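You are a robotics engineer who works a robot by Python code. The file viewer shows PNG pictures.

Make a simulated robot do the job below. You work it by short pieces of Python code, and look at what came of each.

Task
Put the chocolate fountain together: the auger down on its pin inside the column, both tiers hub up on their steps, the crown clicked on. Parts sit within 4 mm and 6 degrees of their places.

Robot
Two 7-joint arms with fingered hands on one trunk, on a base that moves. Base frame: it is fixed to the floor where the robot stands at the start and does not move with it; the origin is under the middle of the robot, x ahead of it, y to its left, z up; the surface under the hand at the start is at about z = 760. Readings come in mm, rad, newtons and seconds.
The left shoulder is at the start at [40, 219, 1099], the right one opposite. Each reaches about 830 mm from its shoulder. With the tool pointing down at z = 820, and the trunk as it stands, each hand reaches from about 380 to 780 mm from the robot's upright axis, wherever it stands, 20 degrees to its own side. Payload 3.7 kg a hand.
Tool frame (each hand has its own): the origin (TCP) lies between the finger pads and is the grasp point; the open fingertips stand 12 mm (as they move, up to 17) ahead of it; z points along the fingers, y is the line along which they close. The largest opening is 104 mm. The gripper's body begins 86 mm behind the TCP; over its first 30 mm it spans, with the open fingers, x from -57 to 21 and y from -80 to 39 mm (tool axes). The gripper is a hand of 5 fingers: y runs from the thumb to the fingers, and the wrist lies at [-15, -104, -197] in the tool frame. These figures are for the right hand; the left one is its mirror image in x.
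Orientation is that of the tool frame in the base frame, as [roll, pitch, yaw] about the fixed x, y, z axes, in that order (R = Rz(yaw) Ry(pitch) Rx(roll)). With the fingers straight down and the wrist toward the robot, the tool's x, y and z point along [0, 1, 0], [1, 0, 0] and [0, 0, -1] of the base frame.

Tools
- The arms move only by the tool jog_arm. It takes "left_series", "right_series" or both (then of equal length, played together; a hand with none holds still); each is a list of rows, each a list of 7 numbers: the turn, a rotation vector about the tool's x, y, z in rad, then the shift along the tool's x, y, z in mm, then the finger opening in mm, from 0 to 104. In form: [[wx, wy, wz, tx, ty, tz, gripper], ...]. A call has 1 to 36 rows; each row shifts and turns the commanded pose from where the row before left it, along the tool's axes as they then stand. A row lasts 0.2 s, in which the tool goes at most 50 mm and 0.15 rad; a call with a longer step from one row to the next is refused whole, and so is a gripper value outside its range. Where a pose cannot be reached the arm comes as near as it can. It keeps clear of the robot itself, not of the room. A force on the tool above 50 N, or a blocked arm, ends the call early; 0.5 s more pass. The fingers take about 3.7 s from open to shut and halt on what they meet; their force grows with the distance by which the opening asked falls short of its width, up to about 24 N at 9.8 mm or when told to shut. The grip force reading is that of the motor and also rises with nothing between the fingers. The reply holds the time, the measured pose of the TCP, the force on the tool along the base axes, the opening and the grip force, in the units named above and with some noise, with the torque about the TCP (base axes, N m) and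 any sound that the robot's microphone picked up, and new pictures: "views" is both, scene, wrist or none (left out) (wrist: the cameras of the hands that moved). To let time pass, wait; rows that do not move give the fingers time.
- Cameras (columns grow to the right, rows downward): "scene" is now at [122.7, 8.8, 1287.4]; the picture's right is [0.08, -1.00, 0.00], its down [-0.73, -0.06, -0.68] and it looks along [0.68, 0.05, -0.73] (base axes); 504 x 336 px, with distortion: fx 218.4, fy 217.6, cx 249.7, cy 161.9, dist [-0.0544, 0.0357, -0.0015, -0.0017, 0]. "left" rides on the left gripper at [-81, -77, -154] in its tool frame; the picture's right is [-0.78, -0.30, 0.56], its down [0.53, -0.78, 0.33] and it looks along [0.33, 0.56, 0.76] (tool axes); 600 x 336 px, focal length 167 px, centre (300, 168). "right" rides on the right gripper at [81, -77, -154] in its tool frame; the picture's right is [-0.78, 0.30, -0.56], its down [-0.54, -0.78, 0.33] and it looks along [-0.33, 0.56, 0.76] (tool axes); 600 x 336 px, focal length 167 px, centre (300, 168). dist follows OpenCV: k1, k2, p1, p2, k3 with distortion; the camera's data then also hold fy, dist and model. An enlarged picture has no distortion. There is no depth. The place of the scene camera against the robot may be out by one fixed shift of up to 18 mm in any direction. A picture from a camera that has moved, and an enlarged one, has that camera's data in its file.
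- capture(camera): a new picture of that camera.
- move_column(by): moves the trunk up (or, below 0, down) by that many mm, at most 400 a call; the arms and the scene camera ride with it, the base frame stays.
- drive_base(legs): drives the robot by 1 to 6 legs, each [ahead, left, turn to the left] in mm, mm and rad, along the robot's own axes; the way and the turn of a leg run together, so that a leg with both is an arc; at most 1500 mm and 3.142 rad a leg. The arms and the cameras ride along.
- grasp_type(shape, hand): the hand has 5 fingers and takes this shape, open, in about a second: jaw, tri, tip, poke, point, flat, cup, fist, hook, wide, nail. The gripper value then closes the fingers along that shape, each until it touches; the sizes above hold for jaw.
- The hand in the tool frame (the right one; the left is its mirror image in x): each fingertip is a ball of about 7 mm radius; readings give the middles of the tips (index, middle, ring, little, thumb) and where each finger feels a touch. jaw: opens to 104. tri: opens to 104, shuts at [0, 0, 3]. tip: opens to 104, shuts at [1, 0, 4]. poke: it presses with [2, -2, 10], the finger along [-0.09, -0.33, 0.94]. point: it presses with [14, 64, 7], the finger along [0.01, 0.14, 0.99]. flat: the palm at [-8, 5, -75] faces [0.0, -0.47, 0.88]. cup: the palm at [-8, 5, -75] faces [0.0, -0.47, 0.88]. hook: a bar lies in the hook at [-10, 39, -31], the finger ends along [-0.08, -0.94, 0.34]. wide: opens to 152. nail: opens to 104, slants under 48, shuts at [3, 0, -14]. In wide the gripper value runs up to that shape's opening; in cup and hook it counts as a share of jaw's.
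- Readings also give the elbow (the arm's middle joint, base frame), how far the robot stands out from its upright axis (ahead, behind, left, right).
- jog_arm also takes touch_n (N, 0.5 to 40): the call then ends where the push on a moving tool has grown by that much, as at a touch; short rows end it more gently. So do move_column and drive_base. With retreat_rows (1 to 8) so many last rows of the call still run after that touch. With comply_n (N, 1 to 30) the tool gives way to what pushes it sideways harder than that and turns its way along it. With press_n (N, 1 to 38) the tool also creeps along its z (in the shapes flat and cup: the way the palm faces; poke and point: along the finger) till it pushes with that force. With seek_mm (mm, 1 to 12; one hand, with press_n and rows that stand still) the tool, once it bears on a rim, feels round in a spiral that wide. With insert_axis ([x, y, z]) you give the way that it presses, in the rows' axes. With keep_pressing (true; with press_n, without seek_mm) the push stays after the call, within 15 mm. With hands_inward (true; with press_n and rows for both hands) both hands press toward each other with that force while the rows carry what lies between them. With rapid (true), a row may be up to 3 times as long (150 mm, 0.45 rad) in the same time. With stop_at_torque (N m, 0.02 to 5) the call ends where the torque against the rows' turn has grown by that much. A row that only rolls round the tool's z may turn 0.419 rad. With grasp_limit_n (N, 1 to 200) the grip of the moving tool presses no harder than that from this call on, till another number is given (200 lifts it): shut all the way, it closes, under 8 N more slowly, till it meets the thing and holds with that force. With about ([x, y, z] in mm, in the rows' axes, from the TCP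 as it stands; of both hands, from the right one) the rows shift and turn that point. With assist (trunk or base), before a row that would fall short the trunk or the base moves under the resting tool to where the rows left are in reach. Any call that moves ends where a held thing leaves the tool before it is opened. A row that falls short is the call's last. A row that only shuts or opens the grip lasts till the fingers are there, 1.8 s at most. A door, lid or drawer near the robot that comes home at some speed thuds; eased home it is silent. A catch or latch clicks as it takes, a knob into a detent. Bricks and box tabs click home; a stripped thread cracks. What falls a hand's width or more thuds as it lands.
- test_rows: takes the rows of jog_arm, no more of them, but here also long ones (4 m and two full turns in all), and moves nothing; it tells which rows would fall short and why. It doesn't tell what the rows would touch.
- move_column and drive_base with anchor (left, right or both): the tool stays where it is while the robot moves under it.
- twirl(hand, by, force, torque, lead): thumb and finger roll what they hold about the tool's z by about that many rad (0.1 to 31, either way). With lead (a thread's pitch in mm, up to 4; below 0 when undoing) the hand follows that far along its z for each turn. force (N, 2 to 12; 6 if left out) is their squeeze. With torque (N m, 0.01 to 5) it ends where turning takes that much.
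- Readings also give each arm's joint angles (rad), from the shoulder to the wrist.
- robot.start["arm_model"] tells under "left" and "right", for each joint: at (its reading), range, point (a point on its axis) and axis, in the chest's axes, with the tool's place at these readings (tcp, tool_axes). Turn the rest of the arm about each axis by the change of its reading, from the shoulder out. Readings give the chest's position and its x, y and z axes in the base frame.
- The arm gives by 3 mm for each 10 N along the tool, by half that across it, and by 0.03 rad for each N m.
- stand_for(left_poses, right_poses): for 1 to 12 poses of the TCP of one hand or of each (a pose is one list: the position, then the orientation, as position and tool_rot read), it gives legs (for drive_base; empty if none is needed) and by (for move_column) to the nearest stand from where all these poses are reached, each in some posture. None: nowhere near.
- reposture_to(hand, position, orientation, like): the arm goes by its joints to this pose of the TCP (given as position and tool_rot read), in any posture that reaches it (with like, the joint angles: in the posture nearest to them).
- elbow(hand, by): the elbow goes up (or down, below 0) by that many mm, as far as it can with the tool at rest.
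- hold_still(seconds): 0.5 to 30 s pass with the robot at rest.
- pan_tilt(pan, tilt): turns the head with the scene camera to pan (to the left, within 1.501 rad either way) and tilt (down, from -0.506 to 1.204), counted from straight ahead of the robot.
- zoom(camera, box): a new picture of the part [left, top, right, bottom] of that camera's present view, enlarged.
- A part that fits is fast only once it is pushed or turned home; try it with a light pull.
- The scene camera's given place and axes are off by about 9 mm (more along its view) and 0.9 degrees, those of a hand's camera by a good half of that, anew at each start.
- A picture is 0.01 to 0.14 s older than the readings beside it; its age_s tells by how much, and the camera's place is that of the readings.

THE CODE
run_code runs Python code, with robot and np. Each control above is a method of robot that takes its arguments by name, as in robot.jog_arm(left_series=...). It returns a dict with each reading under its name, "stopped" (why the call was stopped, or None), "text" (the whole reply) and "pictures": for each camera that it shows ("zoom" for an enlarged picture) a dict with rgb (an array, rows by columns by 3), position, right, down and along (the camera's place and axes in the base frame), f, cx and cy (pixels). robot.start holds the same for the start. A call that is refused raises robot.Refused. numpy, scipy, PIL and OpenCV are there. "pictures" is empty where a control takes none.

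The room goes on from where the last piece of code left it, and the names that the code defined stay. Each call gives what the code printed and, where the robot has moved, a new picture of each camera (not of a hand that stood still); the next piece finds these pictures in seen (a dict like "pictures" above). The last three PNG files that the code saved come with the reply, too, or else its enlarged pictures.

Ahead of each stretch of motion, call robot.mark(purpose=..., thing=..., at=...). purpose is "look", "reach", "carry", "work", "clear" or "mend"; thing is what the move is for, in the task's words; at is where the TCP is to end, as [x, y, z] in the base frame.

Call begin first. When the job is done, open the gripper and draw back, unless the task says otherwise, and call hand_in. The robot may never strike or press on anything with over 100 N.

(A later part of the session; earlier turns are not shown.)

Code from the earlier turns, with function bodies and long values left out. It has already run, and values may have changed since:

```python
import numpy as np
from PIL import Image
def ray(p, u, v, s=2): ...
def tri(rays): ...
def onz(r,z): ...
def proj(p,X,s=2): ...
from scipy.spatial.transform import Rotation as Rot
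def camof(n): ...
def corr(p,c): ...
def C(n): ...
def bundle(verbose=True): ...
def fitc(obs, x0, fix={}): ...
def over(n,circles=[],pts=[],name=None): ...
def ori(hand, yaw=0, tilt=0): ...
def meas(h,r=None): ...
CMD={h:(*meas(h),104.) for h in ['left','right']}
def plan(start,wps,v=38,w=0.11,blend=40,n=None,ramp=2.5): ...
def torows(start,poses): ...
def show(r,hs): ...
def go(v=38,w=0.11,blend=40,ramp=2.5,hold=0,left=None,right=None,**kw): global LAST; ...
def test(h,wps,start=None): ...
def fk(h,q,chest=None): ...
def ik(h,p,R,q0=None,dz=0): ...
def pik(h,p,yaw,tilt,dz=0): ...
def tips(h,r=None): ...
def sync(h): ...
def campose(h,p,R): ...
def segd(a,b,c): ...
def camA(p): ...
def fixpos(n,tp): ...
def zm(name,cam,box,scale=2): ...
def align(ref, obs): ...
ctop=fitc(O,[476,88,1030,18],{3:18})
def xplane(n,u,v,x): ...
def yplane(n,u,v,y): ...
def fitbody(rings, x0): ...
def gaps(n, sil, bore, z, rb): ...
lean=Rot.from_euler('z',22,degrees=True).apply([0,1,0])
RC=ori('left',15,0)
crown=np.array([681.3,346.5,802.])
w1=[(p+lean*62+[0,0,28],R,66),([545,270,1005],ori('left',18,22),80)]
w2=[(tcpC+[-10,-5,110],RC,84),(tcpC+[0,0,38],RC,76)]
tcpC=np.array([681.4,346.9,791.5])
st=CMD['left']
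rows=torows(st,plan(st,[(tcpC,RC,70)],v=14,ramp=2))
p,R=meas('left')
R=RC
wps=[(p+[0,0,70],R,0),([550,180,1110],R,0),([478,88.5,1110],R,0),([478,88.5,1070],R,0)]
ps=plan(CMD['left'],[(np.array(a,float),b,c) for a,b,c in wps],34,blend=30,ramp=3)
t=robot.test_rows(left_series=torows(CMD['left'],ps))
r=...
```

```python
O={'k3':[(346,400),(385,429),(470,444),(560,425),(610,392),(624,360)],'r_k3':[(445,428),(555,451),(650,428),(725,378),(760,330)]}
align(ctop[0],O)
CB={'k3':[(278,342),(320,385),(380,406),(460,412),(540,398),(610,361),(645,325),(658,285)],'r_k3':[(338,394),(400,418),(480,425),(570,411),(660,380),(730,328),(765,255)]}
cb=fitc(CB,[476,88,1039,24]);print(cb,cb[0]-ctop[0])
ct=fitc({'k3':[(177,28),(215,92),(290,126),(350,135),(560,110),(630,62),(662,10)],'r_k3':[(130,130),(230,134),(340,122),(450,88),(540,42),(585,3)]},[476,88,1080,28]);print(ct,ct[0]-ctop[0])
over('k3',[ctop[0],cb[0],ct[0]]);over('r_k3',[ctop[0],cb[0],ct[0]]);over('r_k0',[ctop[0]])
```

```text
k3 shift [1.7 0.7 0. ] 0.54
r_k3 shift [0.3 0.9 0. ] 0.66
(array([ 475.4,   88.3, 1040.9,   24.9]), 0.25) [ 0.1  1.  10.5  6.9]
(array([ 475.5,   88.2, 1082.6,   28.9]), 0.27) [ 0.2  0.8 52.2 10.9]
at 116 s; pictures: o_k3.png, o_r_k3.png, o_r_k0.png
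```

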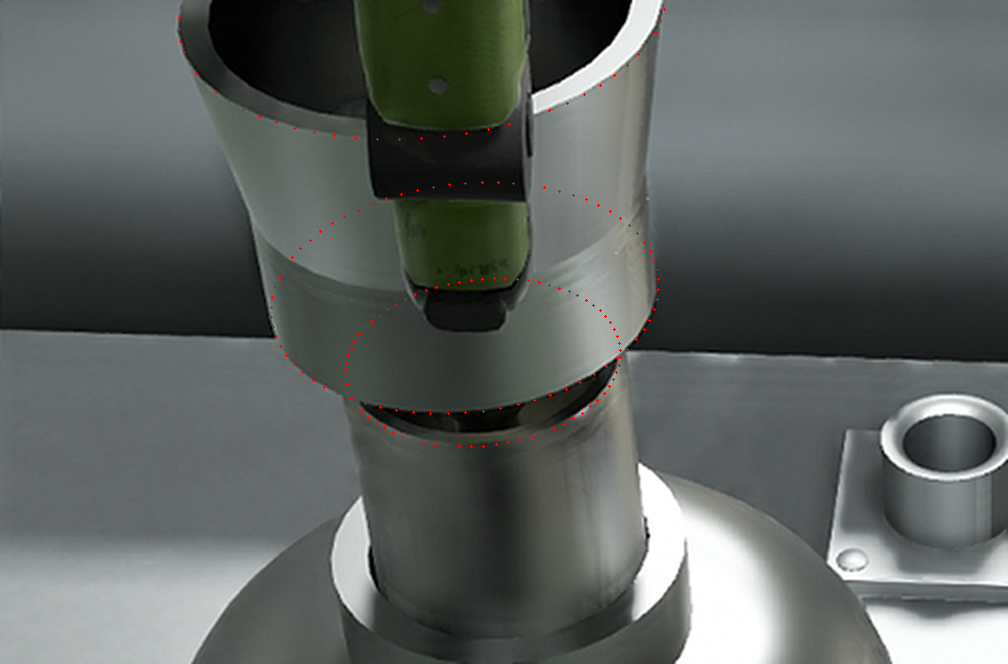

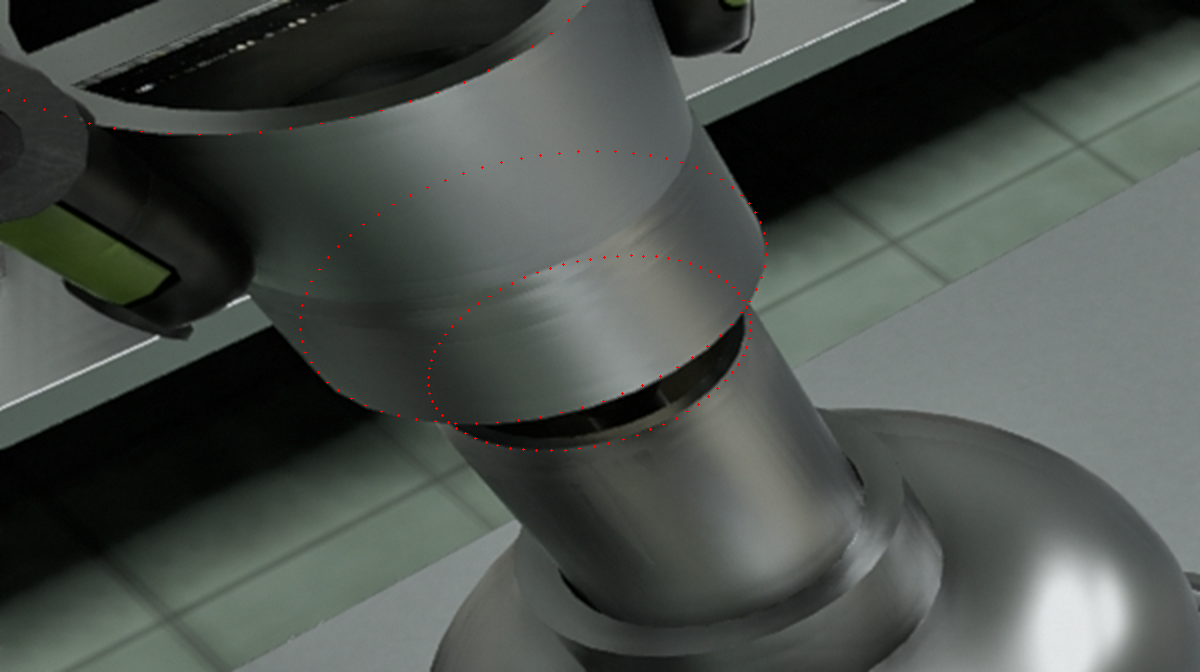

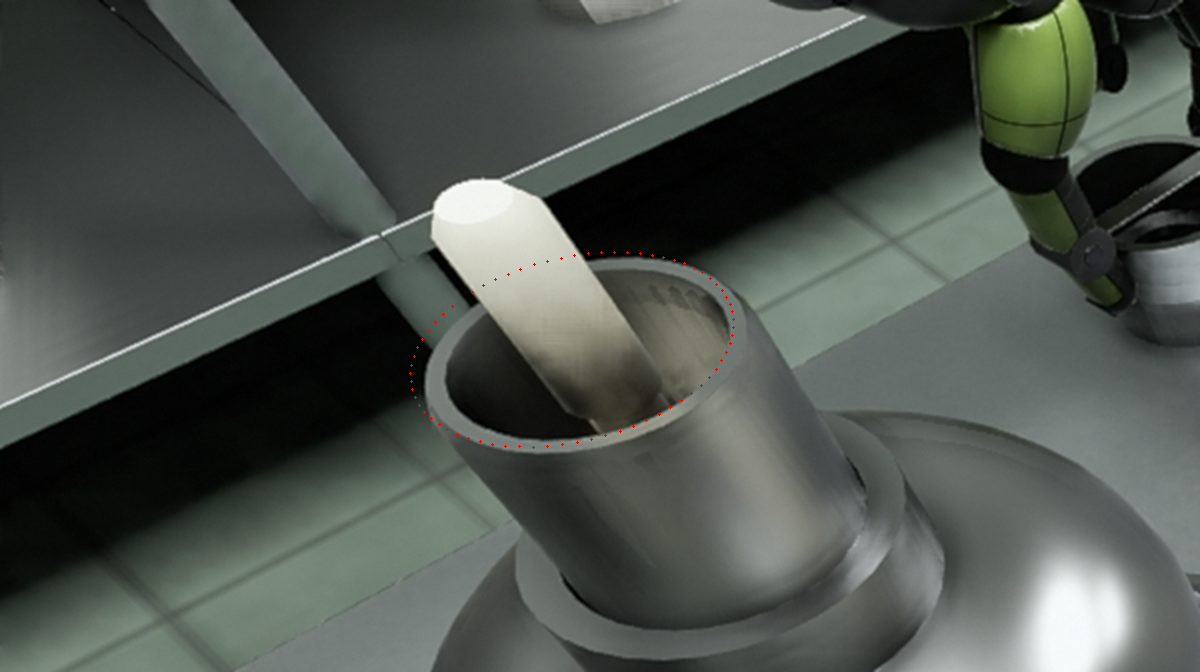

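```python
sync('left'); p,R=meas('left'); pC1=p.copy()
r=go(left=[(p+[0,-0.8,-5],R,0),(p+[0,-0.8,-30],R,0)],v=3.2,ramp=1,blend=2,touch_n=5)
zm('k4','scene',[190,95,250,140]);zm('l_k4','left',[260,160,360,255]);zm('r_k4','right',[120,90,215,150])
```

```text
left err [-2.4 -0.1  8. ] [0.0, 0.0, 0.0]
t 118.3 stopped: stopped in row 11 (left hand): the force on the tool changed by as much as was asked; the commanded pose now lies on the row's line, as far along as the tool got
   left_position: [476.5, 84.7, 1047.6]
   left_tool_rot: [-3.137, -0.005, 1.835]
   left_contact_force: [0.4, 0.5, -0.1]
   left_wrist_torque: [0.02, -0.02, 0.01]
   left_gripper_width: 39.4
   left_gripper_force: 24.0
   left_shape: tri
   left_fingertips: [[-9.1, 26.5, 4.2], [8.6, 28.1, 3.6], [24.4, -4.0, -64.4], [37.4, -5.9, -71.3], [-1.1, -30.5, 3.8]]
   left_touch: [[-7.5, 22.4, 3.1], [8.1, 24.1, 2.5], -, -, [0.3, -27.0, 1.6]]
   left_joint angles: [1.93, 0.51, -1.497, 1.885, 1.299, -1.744, 1.571]
   left_elbow: [308.4, 356.3, 1198.1]
   left joints allow a turn about the tool's z of: [2.967, -2.094]
   trunk travel left (down, up): [-334.0, 137.0]
   heard: snap
   stopped in row 11 (left hand): the force on the tool changed by as much as was asked; the commanded pose now lies on the row's line, as far along as the tool got
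k4 (332, 504, 3) 1589.3 469.0 491.5
l_k4 (336, 600, 3) 589.6 264.6 28.3
r_k4 (336, 600, 3) 933.6 1042.0 436.8
at 118 s; pictures: scene, left, k4.png, l_k4.png, r_k4.png
```

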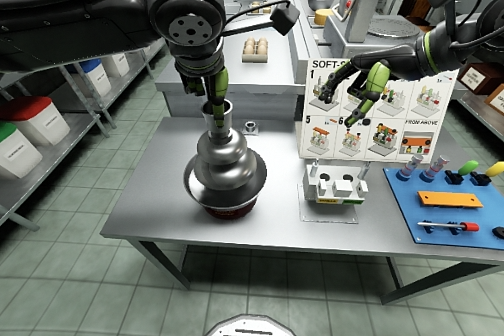

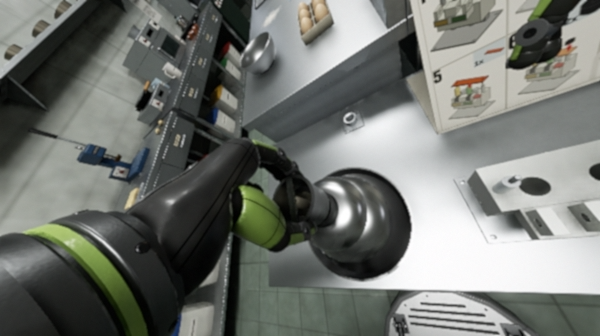

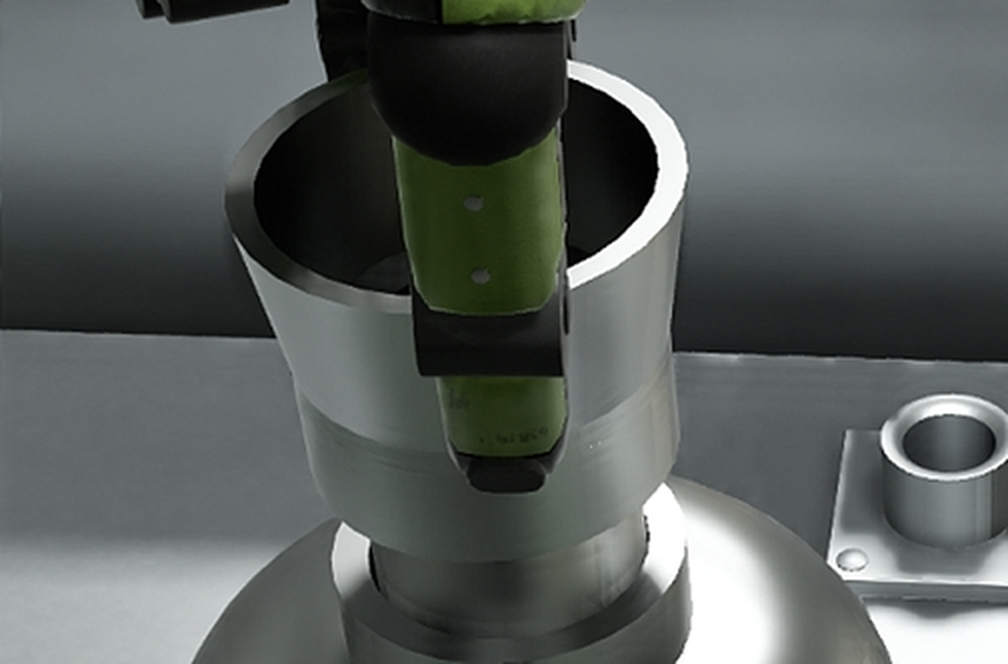

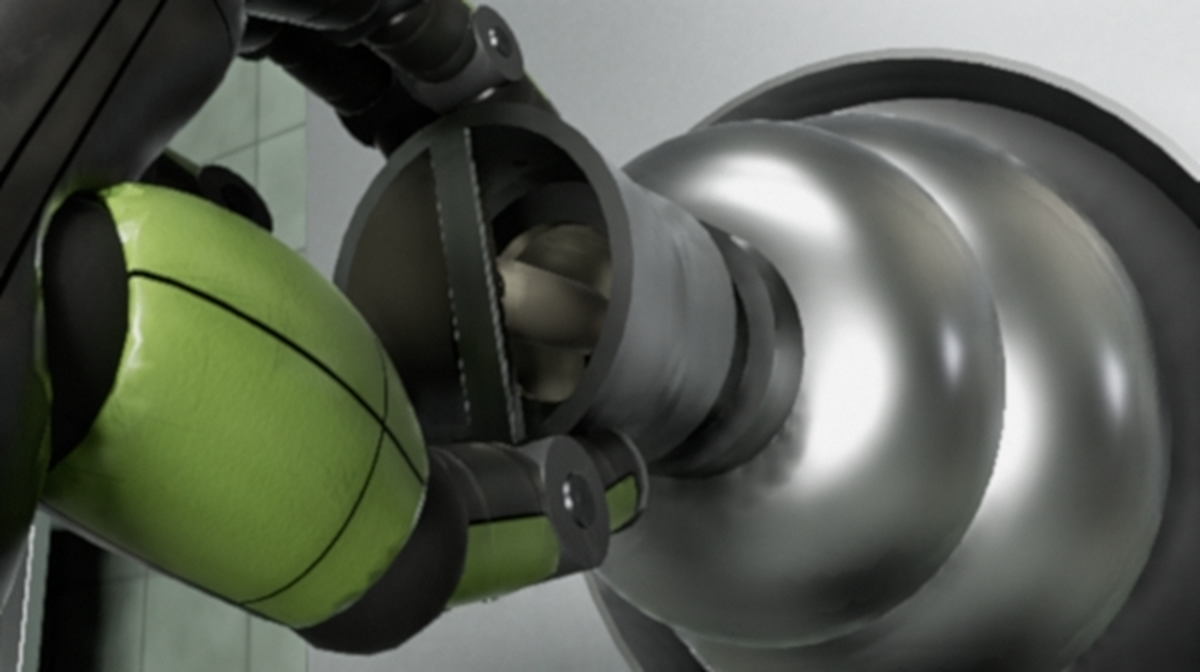

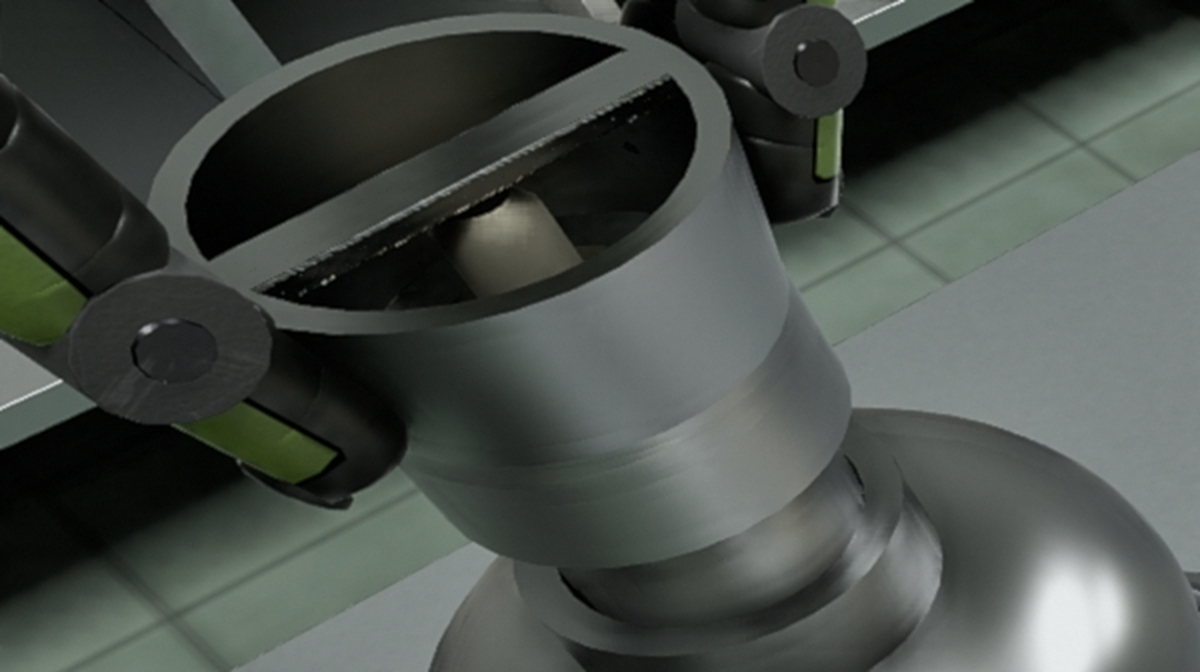

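```python
robot.mark(purpose='work',thing='crown',at=[476.5,84.7,1047])
r=robot.jog_arm(left_series=[[0,0,0,0,0,0,0]]*6,press_n=14); LAST=r; show(r,['left_position','left_contact','left_mean'])
zm('r_k5','right',[120,90,215,150])
r=robot.jog_arm(left_series=[[0,0,0,0,0,-0.6,0]]*2+[[0,0,0,0,0,0,0]]*3); LAST=r; show(r,['left_position','left_contact','left_mean'])
zm('r_k6','right',[120,90,215,150])
```

```text
t 119.7 stopped: None
   left_position: [479.1, 85.1, 1045.6]
   left_contact_force: [-1.5, 1.8, 13.1]
   left_mean force: [-0.79, 1.02, 10.38]
   trunk travel left (down, up): [-334.0, 137.0]
r_k5 (336, 600, 3) 933.6 1042.0 436.8
t 120.7 stopped: None
   left_position: [479.2, 85.4, 1045.7]
   left_contact_force: [-1.7, 0.6, 12.0]
   left_mean force: [-1.49, 1.18, 11.62]
   trunk travel left (down, up): [-334.0, 137.0]
r_k6 (336, 600, 3) 933.6 1042.0 436.8
at 121 s; pictures: scene, r_k5.png, r_k6.png
```

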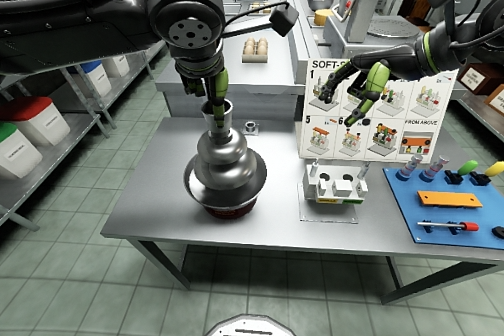

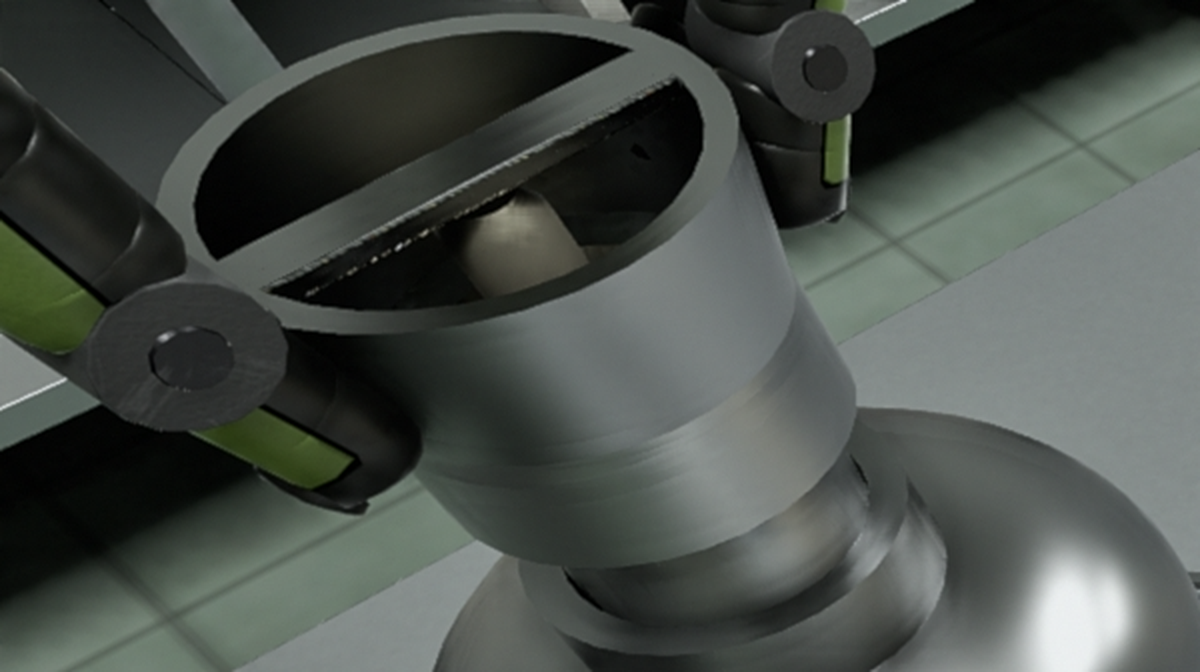

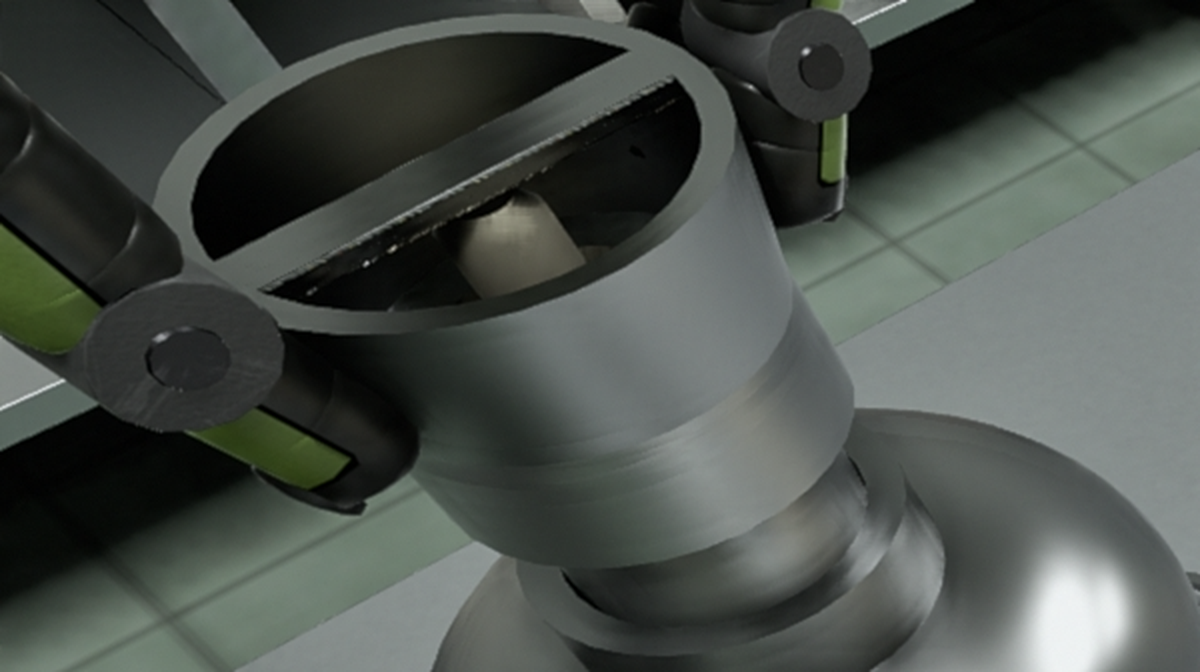

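```python
r=robot.jog_arm(left_series=[[0,0,0,0,0,-1.6,0]]*3+[[0,0,0,0,0,0,0]]*3); LAST=r; show(r,['left_position','left_mean'])
for i in range(3):
    fz=r['left_mean force'][2]
    if fz<-2.0 or r['left_position'][2]>1049: break
    s=float(np.clip((fz+3)*0.45,0.6,2.5))
    r=robot.jog_arm(left_series=[[0,0,0,0,0,-s,0]]+[[0,0,0,0,0,0,0]]*3); LAST=r; show(r,['left_position','left_mean'])
zm('r_k7','right',[120,90,215,150]);zm('k7','scene',[190,95,250,140])
```

```text
t 122.0 stopped: None
   left_position: [478.2, 86.9, 1045.1]
   left_mean force: [-1.03, 0.45, 3.99]
   trunk travel left (down, up): [-334.0, 137.0]
t 123.6 stopped: None
   left_position: [477.5, 86.2, 1046.4]
   left_mean force: [-0.49, -0.02, -0.1]
   trunk travel left (down, up): [-334.0, 137.0]
t 124.5 stopped: None
   left_position: [477.5, 86.3, 1046.6]
   left_mean force: [-0.06, -0.63, -2.01]
   trunk travel left (down, up): [-334.0, 137.0]
r_k7 (336, 600, 3) 933.6 1042.0 436.8
k7 (332, 504, 3) 1589.3 469.0 491.5
at 125 s; pictures: scene, r_k7.png, k7.png
```

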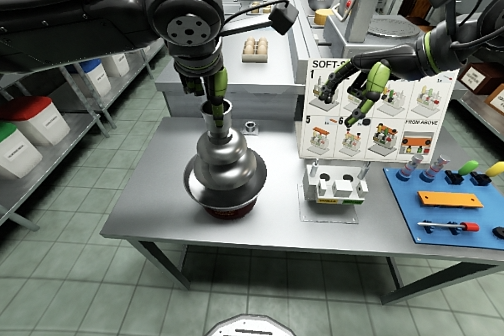

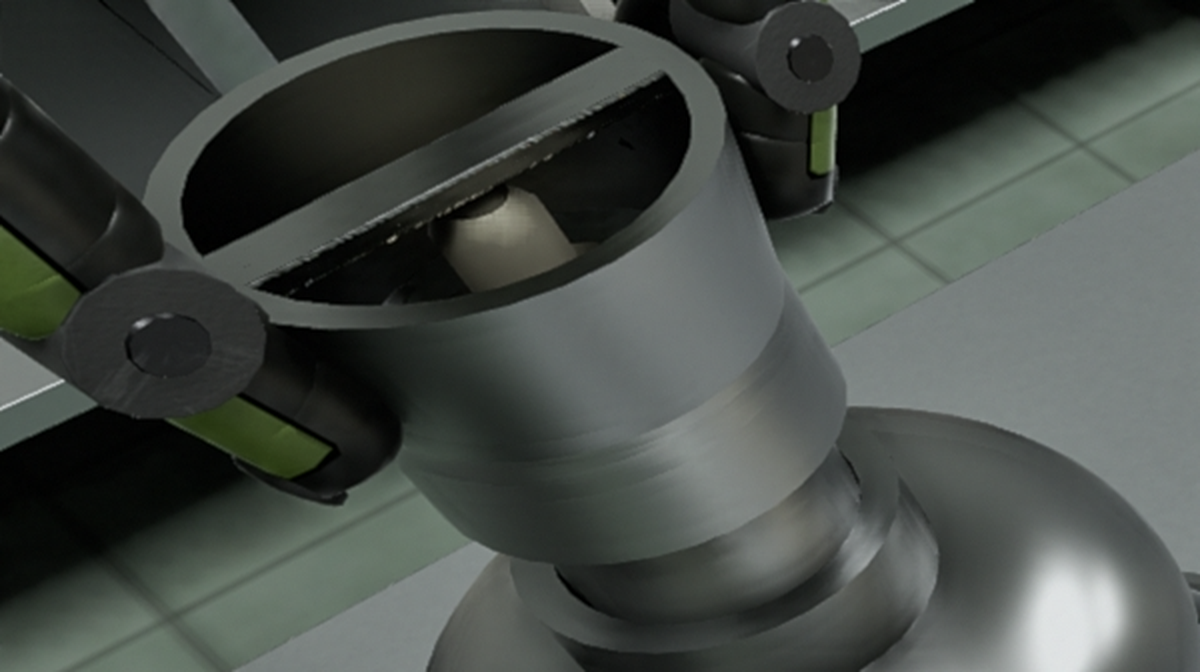

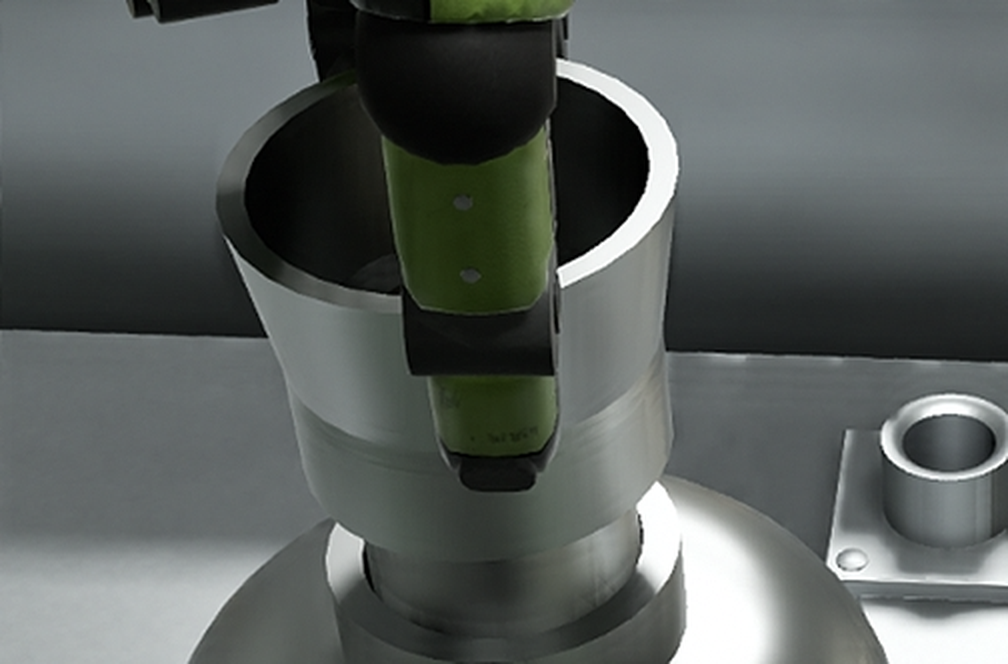

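```python
robot.mark(purpose='clear',thing='crown',at=[470,320,1110])
p,R=meas('left'); st=(p,R,74)
w1=[(p+[0,0,62],R,84),(np.array([470,320,1110.]),ori('left',0,0),104)]
rows=[[0,0,0,0,0,0,74]]+torows(st,plan(st,w1,v=34,ramp=2.5,blend=22))
t=robot.test_rows(left_series=rows);print(t['text'])
if 'every row is in reach' in t['text']:
    r=robot.jog_arm(left_series=rows); LAST=r; CMD['left']=(*meas('left'),104.); show(r,['left_position','left_contact','left_gripper'])
    zm('f1','scene',[165,90,285,225]);zm('l_f1','left',[440,50,600,215]);zm('r_f1','right',[115,80,275,230])
```

```text
every row is in reach
left fingertips at the last pose, as now bent (base frame): [[498.0, 311.0, 1108.0], [499.0, 329.0, 1108.0], [467.0, 345.0, 1177.0], [465.0, 357.0, 1183.0], [439.0, 319.0, 1109.0]]
t 129.0 stopped: None
   left_position: [471.5, 319.1, 1111.9]
   left_contact_force: [-0.5, 0.1, 0.3]
   left_gripper_width: 99.9
   left_gripper_force: 0.1
   trunk travel left (down, up): [-334.0, 137.0]
f1 (332, 504, 3) 529.4 312.4 176.2
l_f1 (336, 600, 3) 339.5 -10.9 240.3
r_f1 (336, 600, 3) 373.4 535.2 197.1
at 129 s; pictures: scene, left, f1.png, l_f1.png, r_f1.png
```

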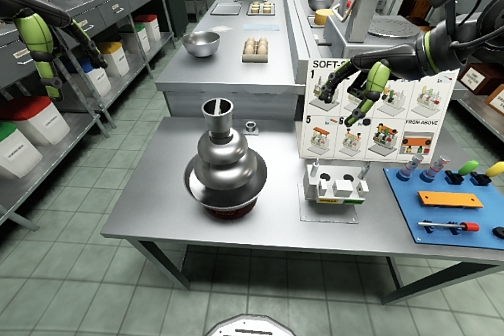

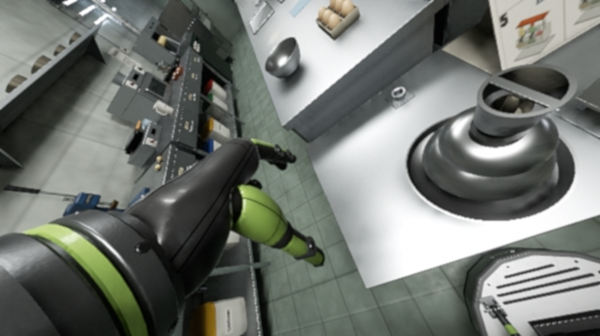

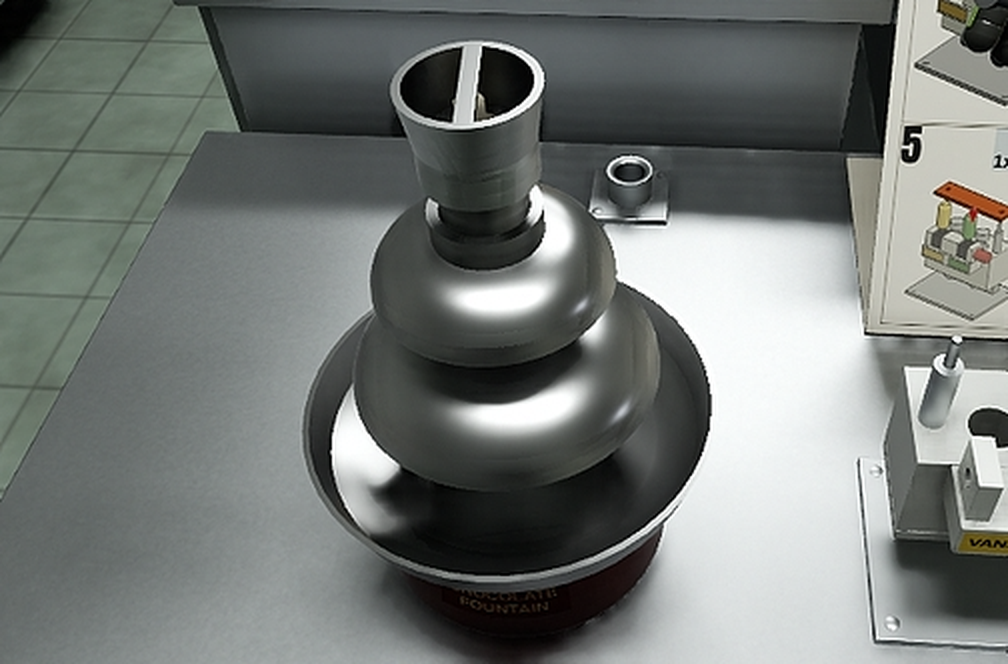

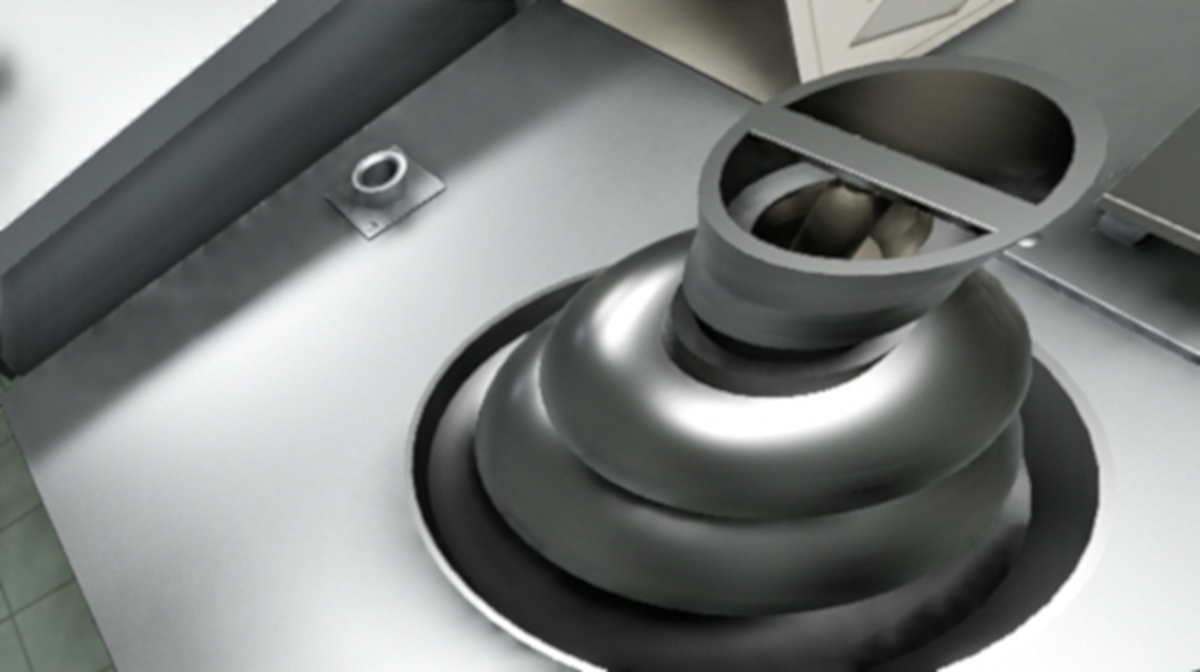

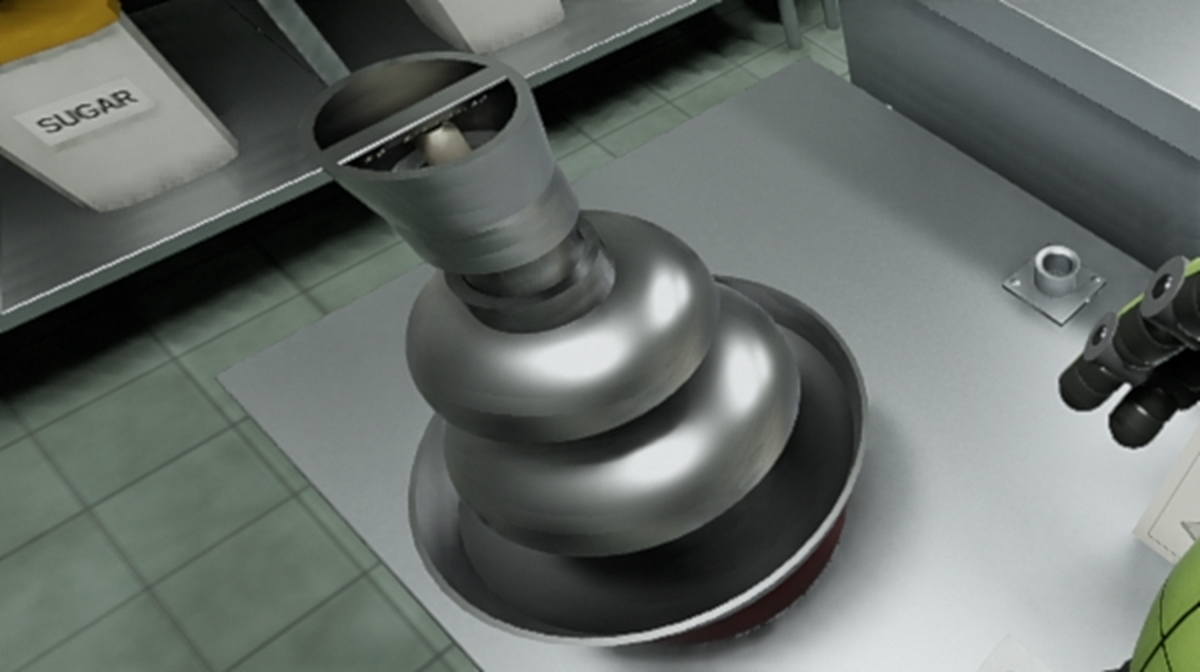

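```python
F={'bowl':({'f1':[(303,425),(500,588),(712,400),(360,545),(650,523)],'r_f1':[(408,500),(610,646),(869,405),(800,560),(470,600)],'l_f1':[(404,465),(470,590),(520,300)]},[476,88,871,105]),
'large rim':({'f1':[(353,380),(495,491),(661,365),(400,462),(610,453)],'r_f1':[(443,445),(585,557),(801,380),(730,500),(490,527)],'l_f1':[(474,435),(760,617),(560,560),(940,563)]},[476,88,898,75]),
'small rim':({'f1':[(370,283),(490,368),(617,270),(410,347),(575,341)],'r_f1':[(405,345),(530,444),(719,305),(660,400),(450,422)],'l_f1':[(540,372),(770,520),(1033,355),(620,485),(940,477)]},[476,88,958,55]),
'crown top':({'f1':[(389,88),(475,40),(547,80),(462,130)],'r_f1':[(297,135),(440,52),(533,95),(380,182)],'l_f1':[(697,195),(950,57),(1110,145),(850,275)]},[476,88,1060,29])}
FF={k:fitc(*v) for k,v in F.items()}
for k,v in FF.items(): print(k,v,v[0][:3]-FF['bowl'][0][:3])
print('expected z: floor 839.5, large rim',839.5+85+17-45,'small rim',839.5+140+17-39,'crown top',839.5+190-12+42)
a=robot.start['pictures']['scene']['rgb'];b=robot.capture(camera='scene')['pictures']['scene']['rgb']
Image.fromarray(np.vstack([a,b])).resize((1008,1344),Image.LANCZOS).save('cmp.png')
```

```text
bowl (array([476.8,  89.2, 867.9, 104.7]), 1.89) [0. 0. 0.]
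large rim (array([476.6,  88. , 898.5,  75.2]), 1.41) [-0.2 -1.2 30.6]
small rim (array([475.9,  88.6, 958.2,  55.3]), 1.39) [-0.9 -0.7 90.3]
crown top (array([ 476.5,   88.7, 1056.5,   29.3]), 0.89) [ -0.2  -0.6 188.6]
expected z: floor 839.5, large rim 896.5 small rim 957.5 crown top 1059.5
at 129 s; pictures: cmp.png
```

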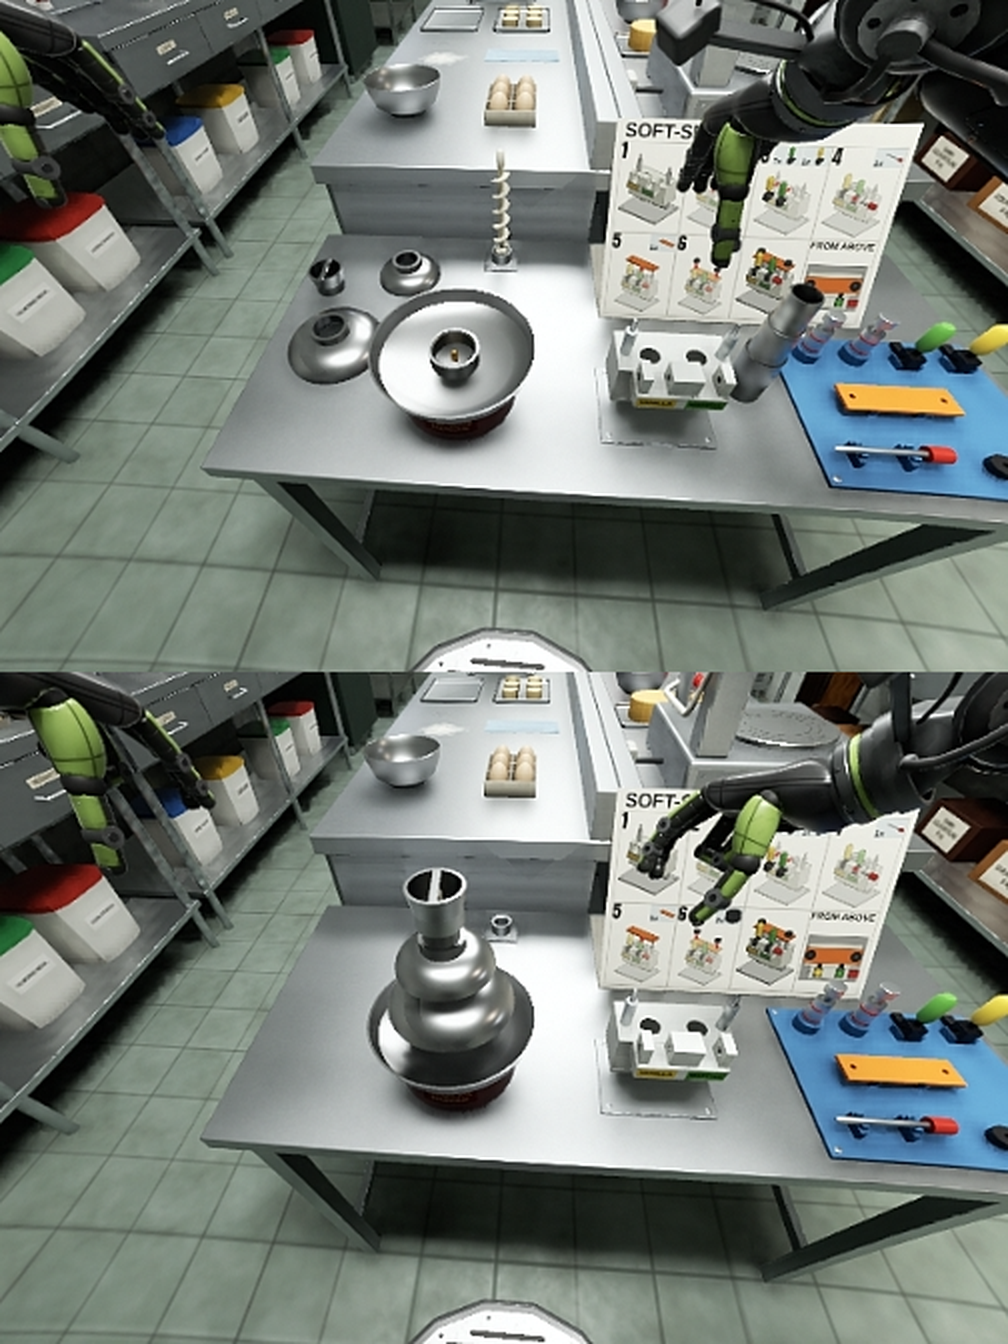

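Request:
hand_in()

```text
Handed in.
```

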